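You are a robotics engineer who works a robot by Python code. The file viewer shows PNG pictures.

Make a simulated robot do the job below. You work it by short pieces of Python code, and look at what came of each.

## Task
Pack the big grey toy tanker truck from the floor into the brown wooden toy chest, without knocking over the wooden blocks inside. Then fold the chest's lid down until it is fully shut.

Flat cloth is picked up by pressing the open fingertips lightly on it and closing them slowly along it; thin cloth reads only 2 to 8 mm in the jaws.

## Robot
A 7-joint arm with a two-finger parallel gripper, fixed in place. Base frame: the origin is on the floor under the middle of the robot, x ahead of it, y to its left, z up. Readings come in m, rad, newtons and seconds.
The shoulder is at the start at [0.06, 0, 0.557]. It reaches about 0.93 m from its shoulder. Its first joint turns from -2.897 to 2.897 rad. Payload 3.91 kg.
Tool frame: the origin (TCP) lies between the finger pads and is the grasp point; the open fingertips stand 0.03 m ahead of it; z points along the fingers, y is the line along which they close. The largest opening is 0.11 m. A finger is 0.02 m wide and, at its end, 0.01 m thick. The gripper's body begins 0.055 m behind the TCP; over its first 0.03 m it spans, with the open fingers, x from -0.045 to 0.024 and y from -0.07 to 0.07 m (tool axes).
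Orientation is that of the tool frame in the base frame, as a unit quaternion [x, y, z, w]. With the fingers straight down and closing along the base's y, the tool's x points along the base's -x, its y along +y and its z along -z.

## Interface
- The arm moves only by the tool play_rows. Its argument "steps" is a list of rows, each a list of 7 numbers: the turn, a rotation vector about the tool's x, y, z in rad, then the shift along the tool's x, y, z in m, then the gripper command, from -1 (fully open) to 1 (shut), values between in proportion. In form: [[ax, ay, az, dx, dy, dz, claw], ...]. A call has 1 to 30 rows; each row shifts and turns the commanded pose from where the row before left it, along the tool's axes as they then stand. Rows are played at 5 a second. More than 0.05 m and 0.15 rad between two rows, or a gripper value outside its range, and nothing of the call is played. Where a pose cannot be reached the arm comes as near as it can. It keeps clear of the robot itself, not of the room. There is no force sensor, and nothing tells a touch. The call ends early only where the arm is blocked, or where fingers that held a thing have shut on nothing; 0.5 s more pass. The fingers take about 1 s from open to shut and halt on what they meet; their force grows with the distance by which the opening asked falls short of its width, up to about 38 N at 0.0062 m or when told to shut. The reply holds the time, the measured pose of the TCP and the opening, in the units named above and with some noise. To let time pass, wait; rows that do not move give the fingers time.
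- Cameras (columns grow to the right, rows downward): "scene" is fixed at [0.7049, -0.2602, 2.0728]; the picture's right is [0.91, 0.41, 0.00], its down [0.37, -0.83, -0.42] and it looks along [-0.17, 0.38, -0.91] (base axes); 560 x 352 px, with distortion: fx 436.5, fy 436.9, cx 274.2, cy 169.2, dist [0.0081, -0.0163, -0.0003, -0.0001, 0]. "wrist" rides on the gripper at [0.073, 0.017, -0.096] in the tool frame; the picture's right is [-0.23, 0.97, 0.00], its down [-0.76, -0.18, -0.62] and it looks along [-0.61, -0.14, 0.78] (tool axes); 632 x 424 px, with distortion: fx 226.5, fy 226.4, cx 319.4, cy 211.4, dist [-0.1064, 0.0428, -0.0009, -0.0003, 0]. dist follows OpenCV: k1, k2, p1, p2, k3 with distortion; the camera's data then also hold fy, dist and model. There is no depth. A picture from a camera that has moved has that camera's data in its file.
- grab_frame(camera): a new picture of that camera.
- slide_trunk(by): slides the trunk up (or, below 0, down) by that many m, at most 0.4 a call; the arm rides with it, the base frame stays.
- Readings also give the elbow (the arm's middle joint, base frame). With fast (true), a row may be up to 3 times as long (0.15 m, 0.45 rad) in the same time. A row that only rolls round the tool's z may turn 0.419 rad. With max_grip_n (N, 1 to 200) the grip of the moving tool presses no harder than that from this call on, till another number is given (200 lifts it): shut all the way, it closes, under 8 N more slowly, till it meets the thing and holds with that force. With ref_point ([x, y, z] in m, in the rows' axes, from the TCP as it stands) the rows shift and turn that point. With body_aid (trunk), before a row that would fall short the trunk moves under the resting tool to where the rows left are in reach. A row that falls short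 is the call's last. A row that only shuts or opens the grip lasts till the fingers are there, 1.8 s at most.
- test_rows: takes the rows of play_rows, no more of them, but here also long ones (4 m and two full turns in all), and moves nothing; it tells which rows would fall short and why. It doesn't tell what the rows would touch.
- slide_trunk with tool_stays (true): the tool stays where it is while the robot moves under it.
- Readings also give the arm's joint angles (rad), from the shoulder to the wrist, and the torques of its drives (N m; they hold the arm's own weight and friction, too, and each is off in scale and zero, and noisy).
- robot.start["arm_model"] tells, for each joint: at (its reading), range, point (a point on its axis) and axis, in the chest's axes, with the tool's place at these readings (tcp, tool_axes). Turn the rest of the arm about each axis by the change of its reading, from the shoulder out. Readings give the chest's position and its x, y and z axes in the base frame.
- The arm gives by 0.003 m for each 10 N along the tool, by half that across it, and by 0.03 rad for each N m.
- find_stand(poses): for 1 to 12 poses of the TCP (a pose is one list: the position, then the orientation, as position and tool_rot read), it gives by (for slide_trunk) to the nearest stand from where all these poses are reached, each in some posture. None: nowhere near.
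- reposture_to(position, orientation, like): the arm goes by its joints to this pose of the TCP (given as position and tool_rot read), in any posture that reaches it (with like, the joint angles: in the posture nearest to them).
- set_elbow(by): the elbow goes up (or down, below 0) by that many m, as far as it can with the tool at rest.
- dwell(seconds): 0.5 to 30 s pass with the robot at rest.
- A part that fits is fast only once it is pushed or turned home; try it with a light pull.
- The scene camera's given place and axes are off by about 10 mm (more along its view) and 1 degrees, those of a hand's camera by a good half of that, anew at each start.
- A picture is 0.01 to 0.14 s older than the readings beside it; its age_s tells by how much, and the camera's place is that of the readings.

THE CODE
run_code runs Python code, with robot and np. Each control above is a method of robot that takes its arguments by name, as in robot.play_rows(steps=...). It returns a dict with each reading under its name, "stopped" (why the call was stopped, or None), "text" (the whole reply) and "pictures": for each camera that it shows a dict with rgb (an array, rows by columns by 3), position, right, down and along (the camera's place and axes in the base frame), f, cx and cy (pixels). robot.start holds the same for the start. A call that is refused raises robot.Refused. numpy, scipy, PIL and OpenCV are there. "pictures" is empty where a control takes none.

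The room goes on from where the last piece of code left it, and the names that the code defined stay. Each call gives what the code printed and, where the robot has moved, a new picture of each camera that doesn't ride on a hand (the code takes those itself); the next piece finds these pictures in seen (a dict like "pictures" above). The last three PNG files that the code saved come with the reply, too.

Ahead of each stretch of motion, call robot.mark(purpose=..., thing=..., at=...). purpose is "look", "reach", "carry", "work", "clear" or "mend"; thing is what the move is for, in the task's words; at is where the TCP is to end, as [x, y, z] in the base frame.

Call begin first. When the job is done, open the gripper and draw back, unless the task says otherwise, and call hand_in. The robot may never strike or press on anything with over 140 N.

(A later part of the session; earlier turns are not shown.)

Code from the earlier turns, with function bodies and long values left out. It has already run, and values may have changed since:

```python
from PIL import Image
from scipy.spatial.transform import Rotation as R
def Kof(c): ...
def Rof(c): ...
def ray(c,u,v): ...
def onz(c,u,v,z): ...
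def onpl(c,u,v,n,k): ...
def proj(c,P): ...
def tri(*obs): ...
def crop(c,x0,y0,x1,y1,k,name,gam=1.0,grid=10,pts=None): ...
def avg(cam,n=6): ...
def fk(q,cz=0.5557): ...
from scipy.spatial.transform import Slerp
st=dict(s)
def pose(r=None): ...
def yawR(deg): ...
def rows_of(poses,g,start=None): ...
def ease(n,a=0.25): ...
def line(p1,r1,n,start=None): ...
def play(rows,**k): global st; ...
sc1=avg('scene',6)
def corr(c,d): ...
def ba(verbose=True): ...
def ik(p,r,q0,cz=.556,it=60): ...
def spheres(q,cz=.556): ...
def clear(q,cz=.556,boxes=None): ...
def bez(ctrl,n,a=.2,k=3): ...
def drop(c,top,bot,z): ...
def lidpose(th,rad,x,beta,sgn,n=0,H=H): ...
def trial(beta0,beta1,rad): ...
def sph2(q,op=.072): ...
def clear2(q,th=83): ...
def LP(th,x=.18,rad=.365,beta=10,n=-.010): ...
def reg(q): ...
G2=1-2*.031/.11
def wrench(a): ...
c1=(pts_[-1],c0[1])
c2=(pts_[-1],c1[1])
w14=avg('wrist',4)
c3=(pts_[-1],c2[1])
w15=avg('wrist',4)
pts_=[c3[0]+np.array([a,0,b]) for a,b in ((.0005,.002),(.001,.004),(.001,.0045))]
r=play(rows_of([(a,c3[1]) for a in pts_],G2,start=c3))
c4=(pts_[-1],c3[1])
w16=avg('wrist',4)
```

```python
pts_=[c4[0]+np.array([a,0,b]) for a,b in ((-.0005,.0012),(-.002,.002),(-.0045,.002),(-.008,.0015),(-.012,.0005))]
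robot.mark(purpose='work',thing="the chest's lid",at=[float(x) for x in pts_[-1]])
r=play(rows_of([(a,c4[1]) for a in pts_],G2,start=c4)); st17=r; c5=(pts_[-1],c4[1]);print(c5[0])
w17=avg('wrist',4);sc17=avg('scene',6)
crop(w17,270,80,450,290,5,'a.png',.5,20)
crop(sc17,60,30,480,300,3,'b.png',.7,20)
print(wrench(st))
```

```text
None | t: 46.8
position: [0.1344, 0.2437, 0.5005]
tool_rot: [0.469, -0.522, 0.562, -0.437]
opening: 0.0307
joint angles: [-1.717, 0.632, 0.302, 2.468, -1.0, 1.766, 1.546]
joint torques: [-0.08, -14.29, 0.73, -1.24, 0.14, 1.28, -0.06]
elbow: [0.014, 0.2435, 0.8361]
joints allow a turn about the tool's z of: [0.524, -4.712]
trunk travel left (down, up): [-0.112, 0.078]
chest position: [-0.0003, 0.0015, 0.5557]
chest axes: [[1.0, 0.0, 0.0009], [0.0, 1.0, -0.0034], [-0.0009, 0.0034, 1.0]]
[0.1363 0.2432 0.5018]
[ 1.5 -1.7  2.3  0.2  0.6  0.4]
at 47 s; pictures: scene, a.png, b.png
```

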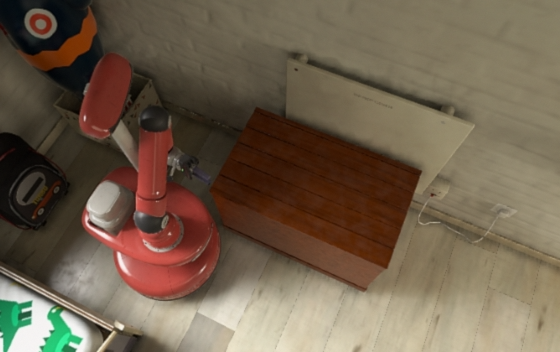

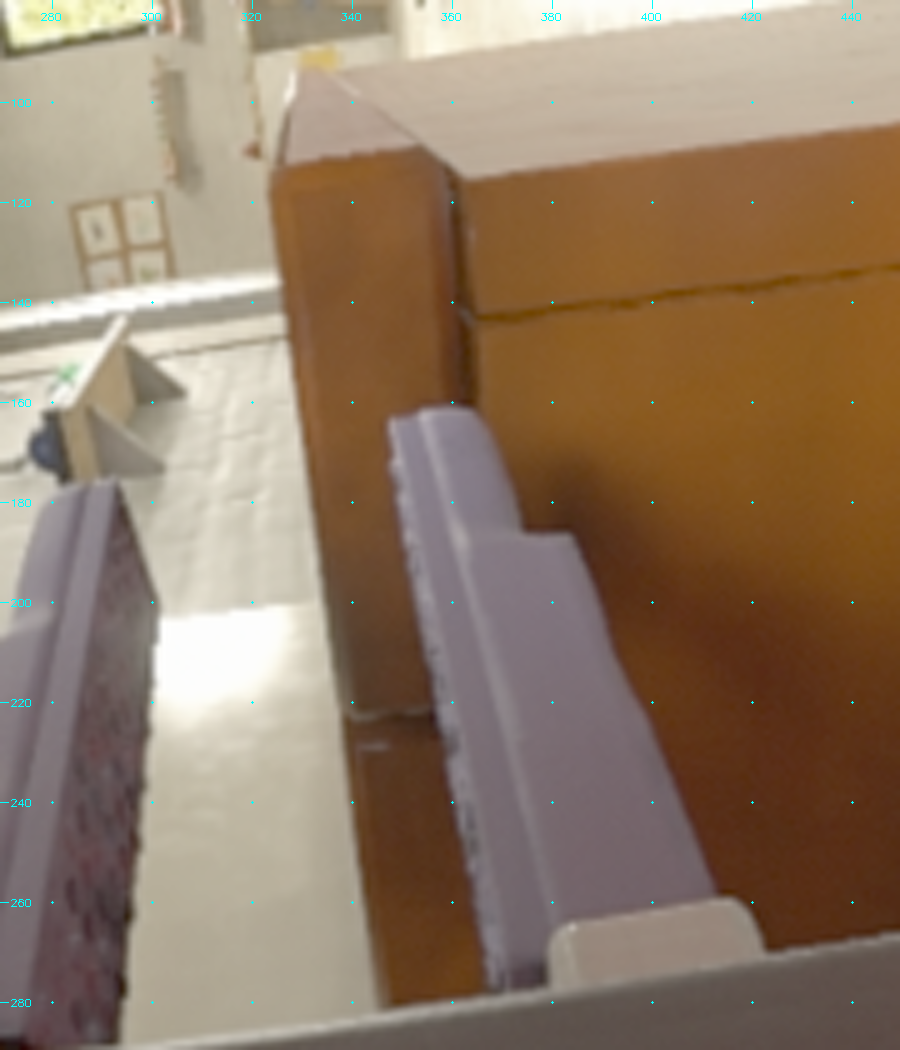

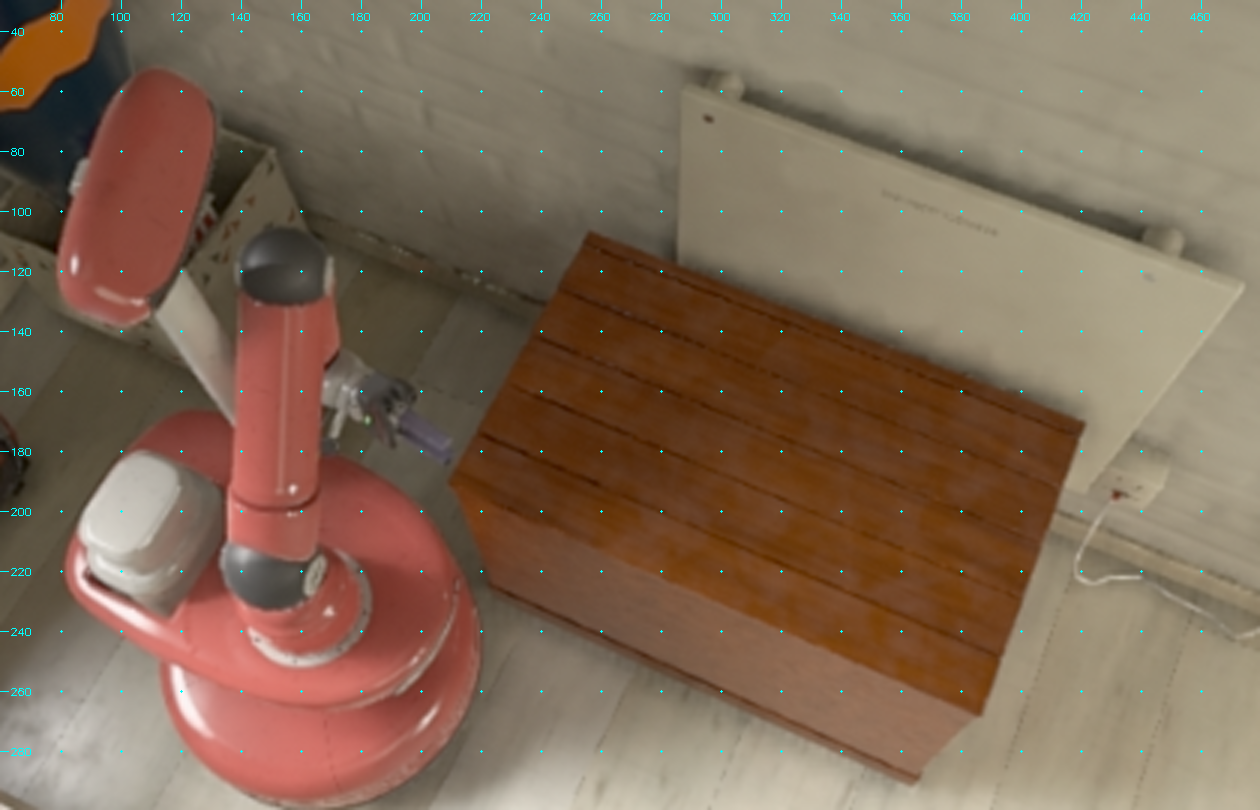

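```python
p,r=pose()
P,u=bez([p,[.128,.255,.53],[.13,.29,.60],[.135,.33,.65]],8,a=.35)
r1=R.from_euler('z',12,degrees=True)*LP(14)[1];sl=Slerp([0,1],R.concatenate([r,r1]))
poses=[(a,sl(min(1,v*v))) for a,v in zip(P,u)]
q=np.array(st['joint angles'])
for a,bb in poses: q,e=ik(a,bb,q)
print(q,fk(q)[2][3],clear2(q,0))
rows=rows_of(poses,np.linspace(G2,-1,7)[1:].tolist()+[-1,-1])
t=robot.test_rows(steps=rows)['text'];print(t)
if 'every row' in t:
    robot.mark(purpose='clear',thing="the chest's lid",at=[.135,.33,.65])
    r=play(rows)
    w18=avg('wrist',4);sc18=avg('scene',6)
    crop(w18,0,0,632,424,2,'a.png',.6,0)
    d=np.abs(sc18['rgb']-sc1['rgb']).max(2)
    Image.fromarray(np.clip(d*5,0,255).astype(np.uint8)).resize((1120,704)).save('b.png')
```

```text
[-1.6304  0.2595  0.3546  2.3212 -1.3278  1.8735  0.7985] [0.0387 0.1284 0.9088] {'lid': (0.104, 'finger'), 'wall': (0.303, 'body'), 'left': (0.125, 'finger'), 'mast': (0.002, 'fore')}
every row is in reach
None | t: 48.8
position: [0.1357, 0.3304, 0.6496]
tool_rot: [0.554, -0.415, 0.56, -0.456]
opening: 0.11
joint angles: [-1.625, 0.25, 0.36, 2.33, -1.328, 1.871, 0.799]
joint torques: [0.27, -11.66, 0.23, -5.07, -0.64, 1.05, 0.01]
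elbow: [0.0402, 0.1242, 0.9156]
joints allow a turn about the tool's z of: [1.396, -3.84]
trunk travel left (down, up): [-0.112, 0.078]
chest position: [-0.0002, 0.0012, 0.5557]
chest axes: [[1.0, 0.0, 0.0008], [0.0, 1.0, -0.003], [-0.0008, 0.003, 1.0]]
at 49 s; pictures: scene, a.png, b.png
```

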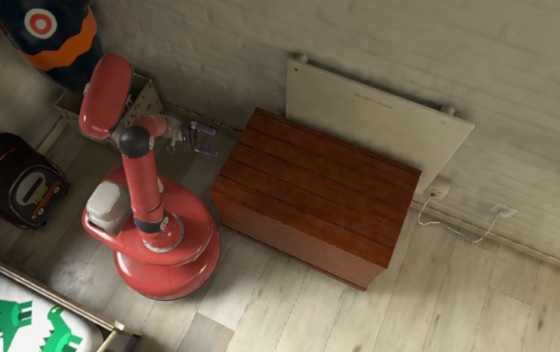

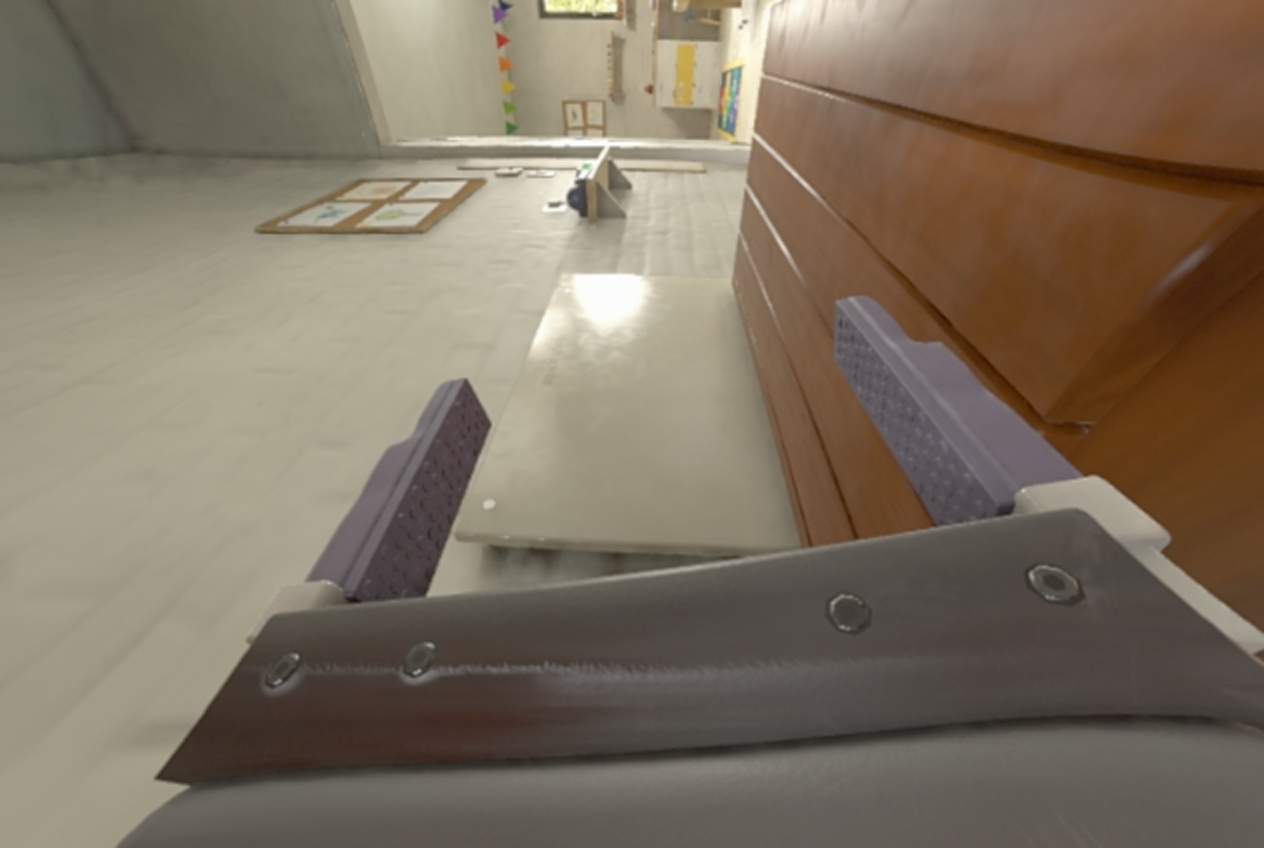

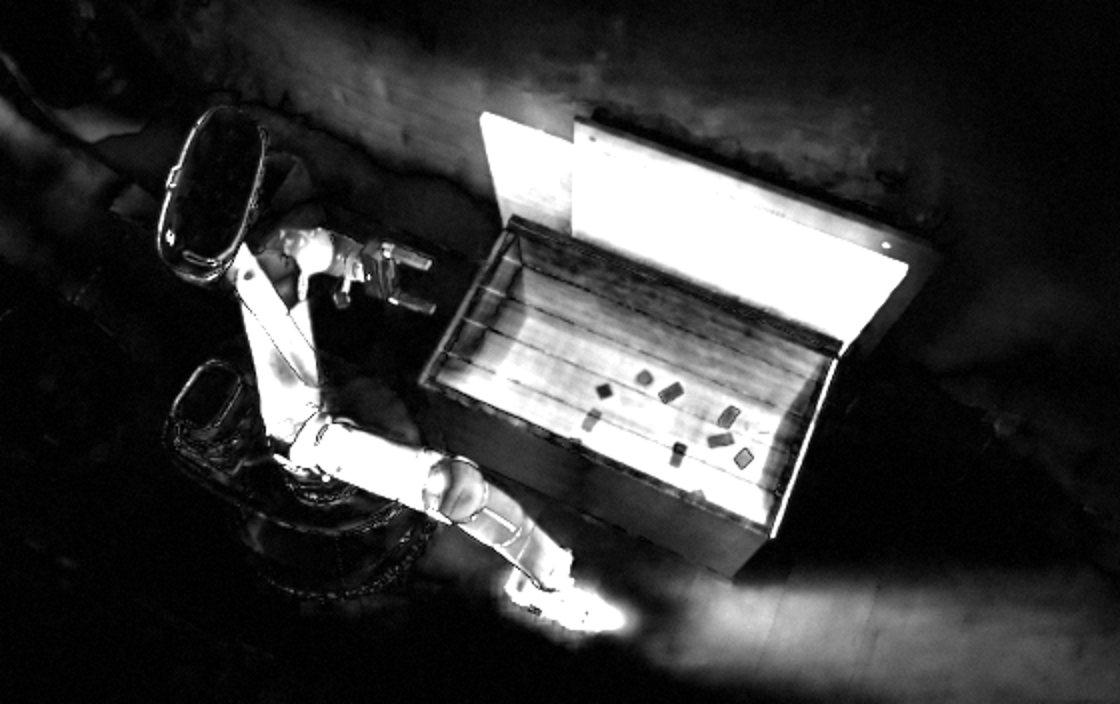

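Request:
hand_in()

```text
Handed in.
```

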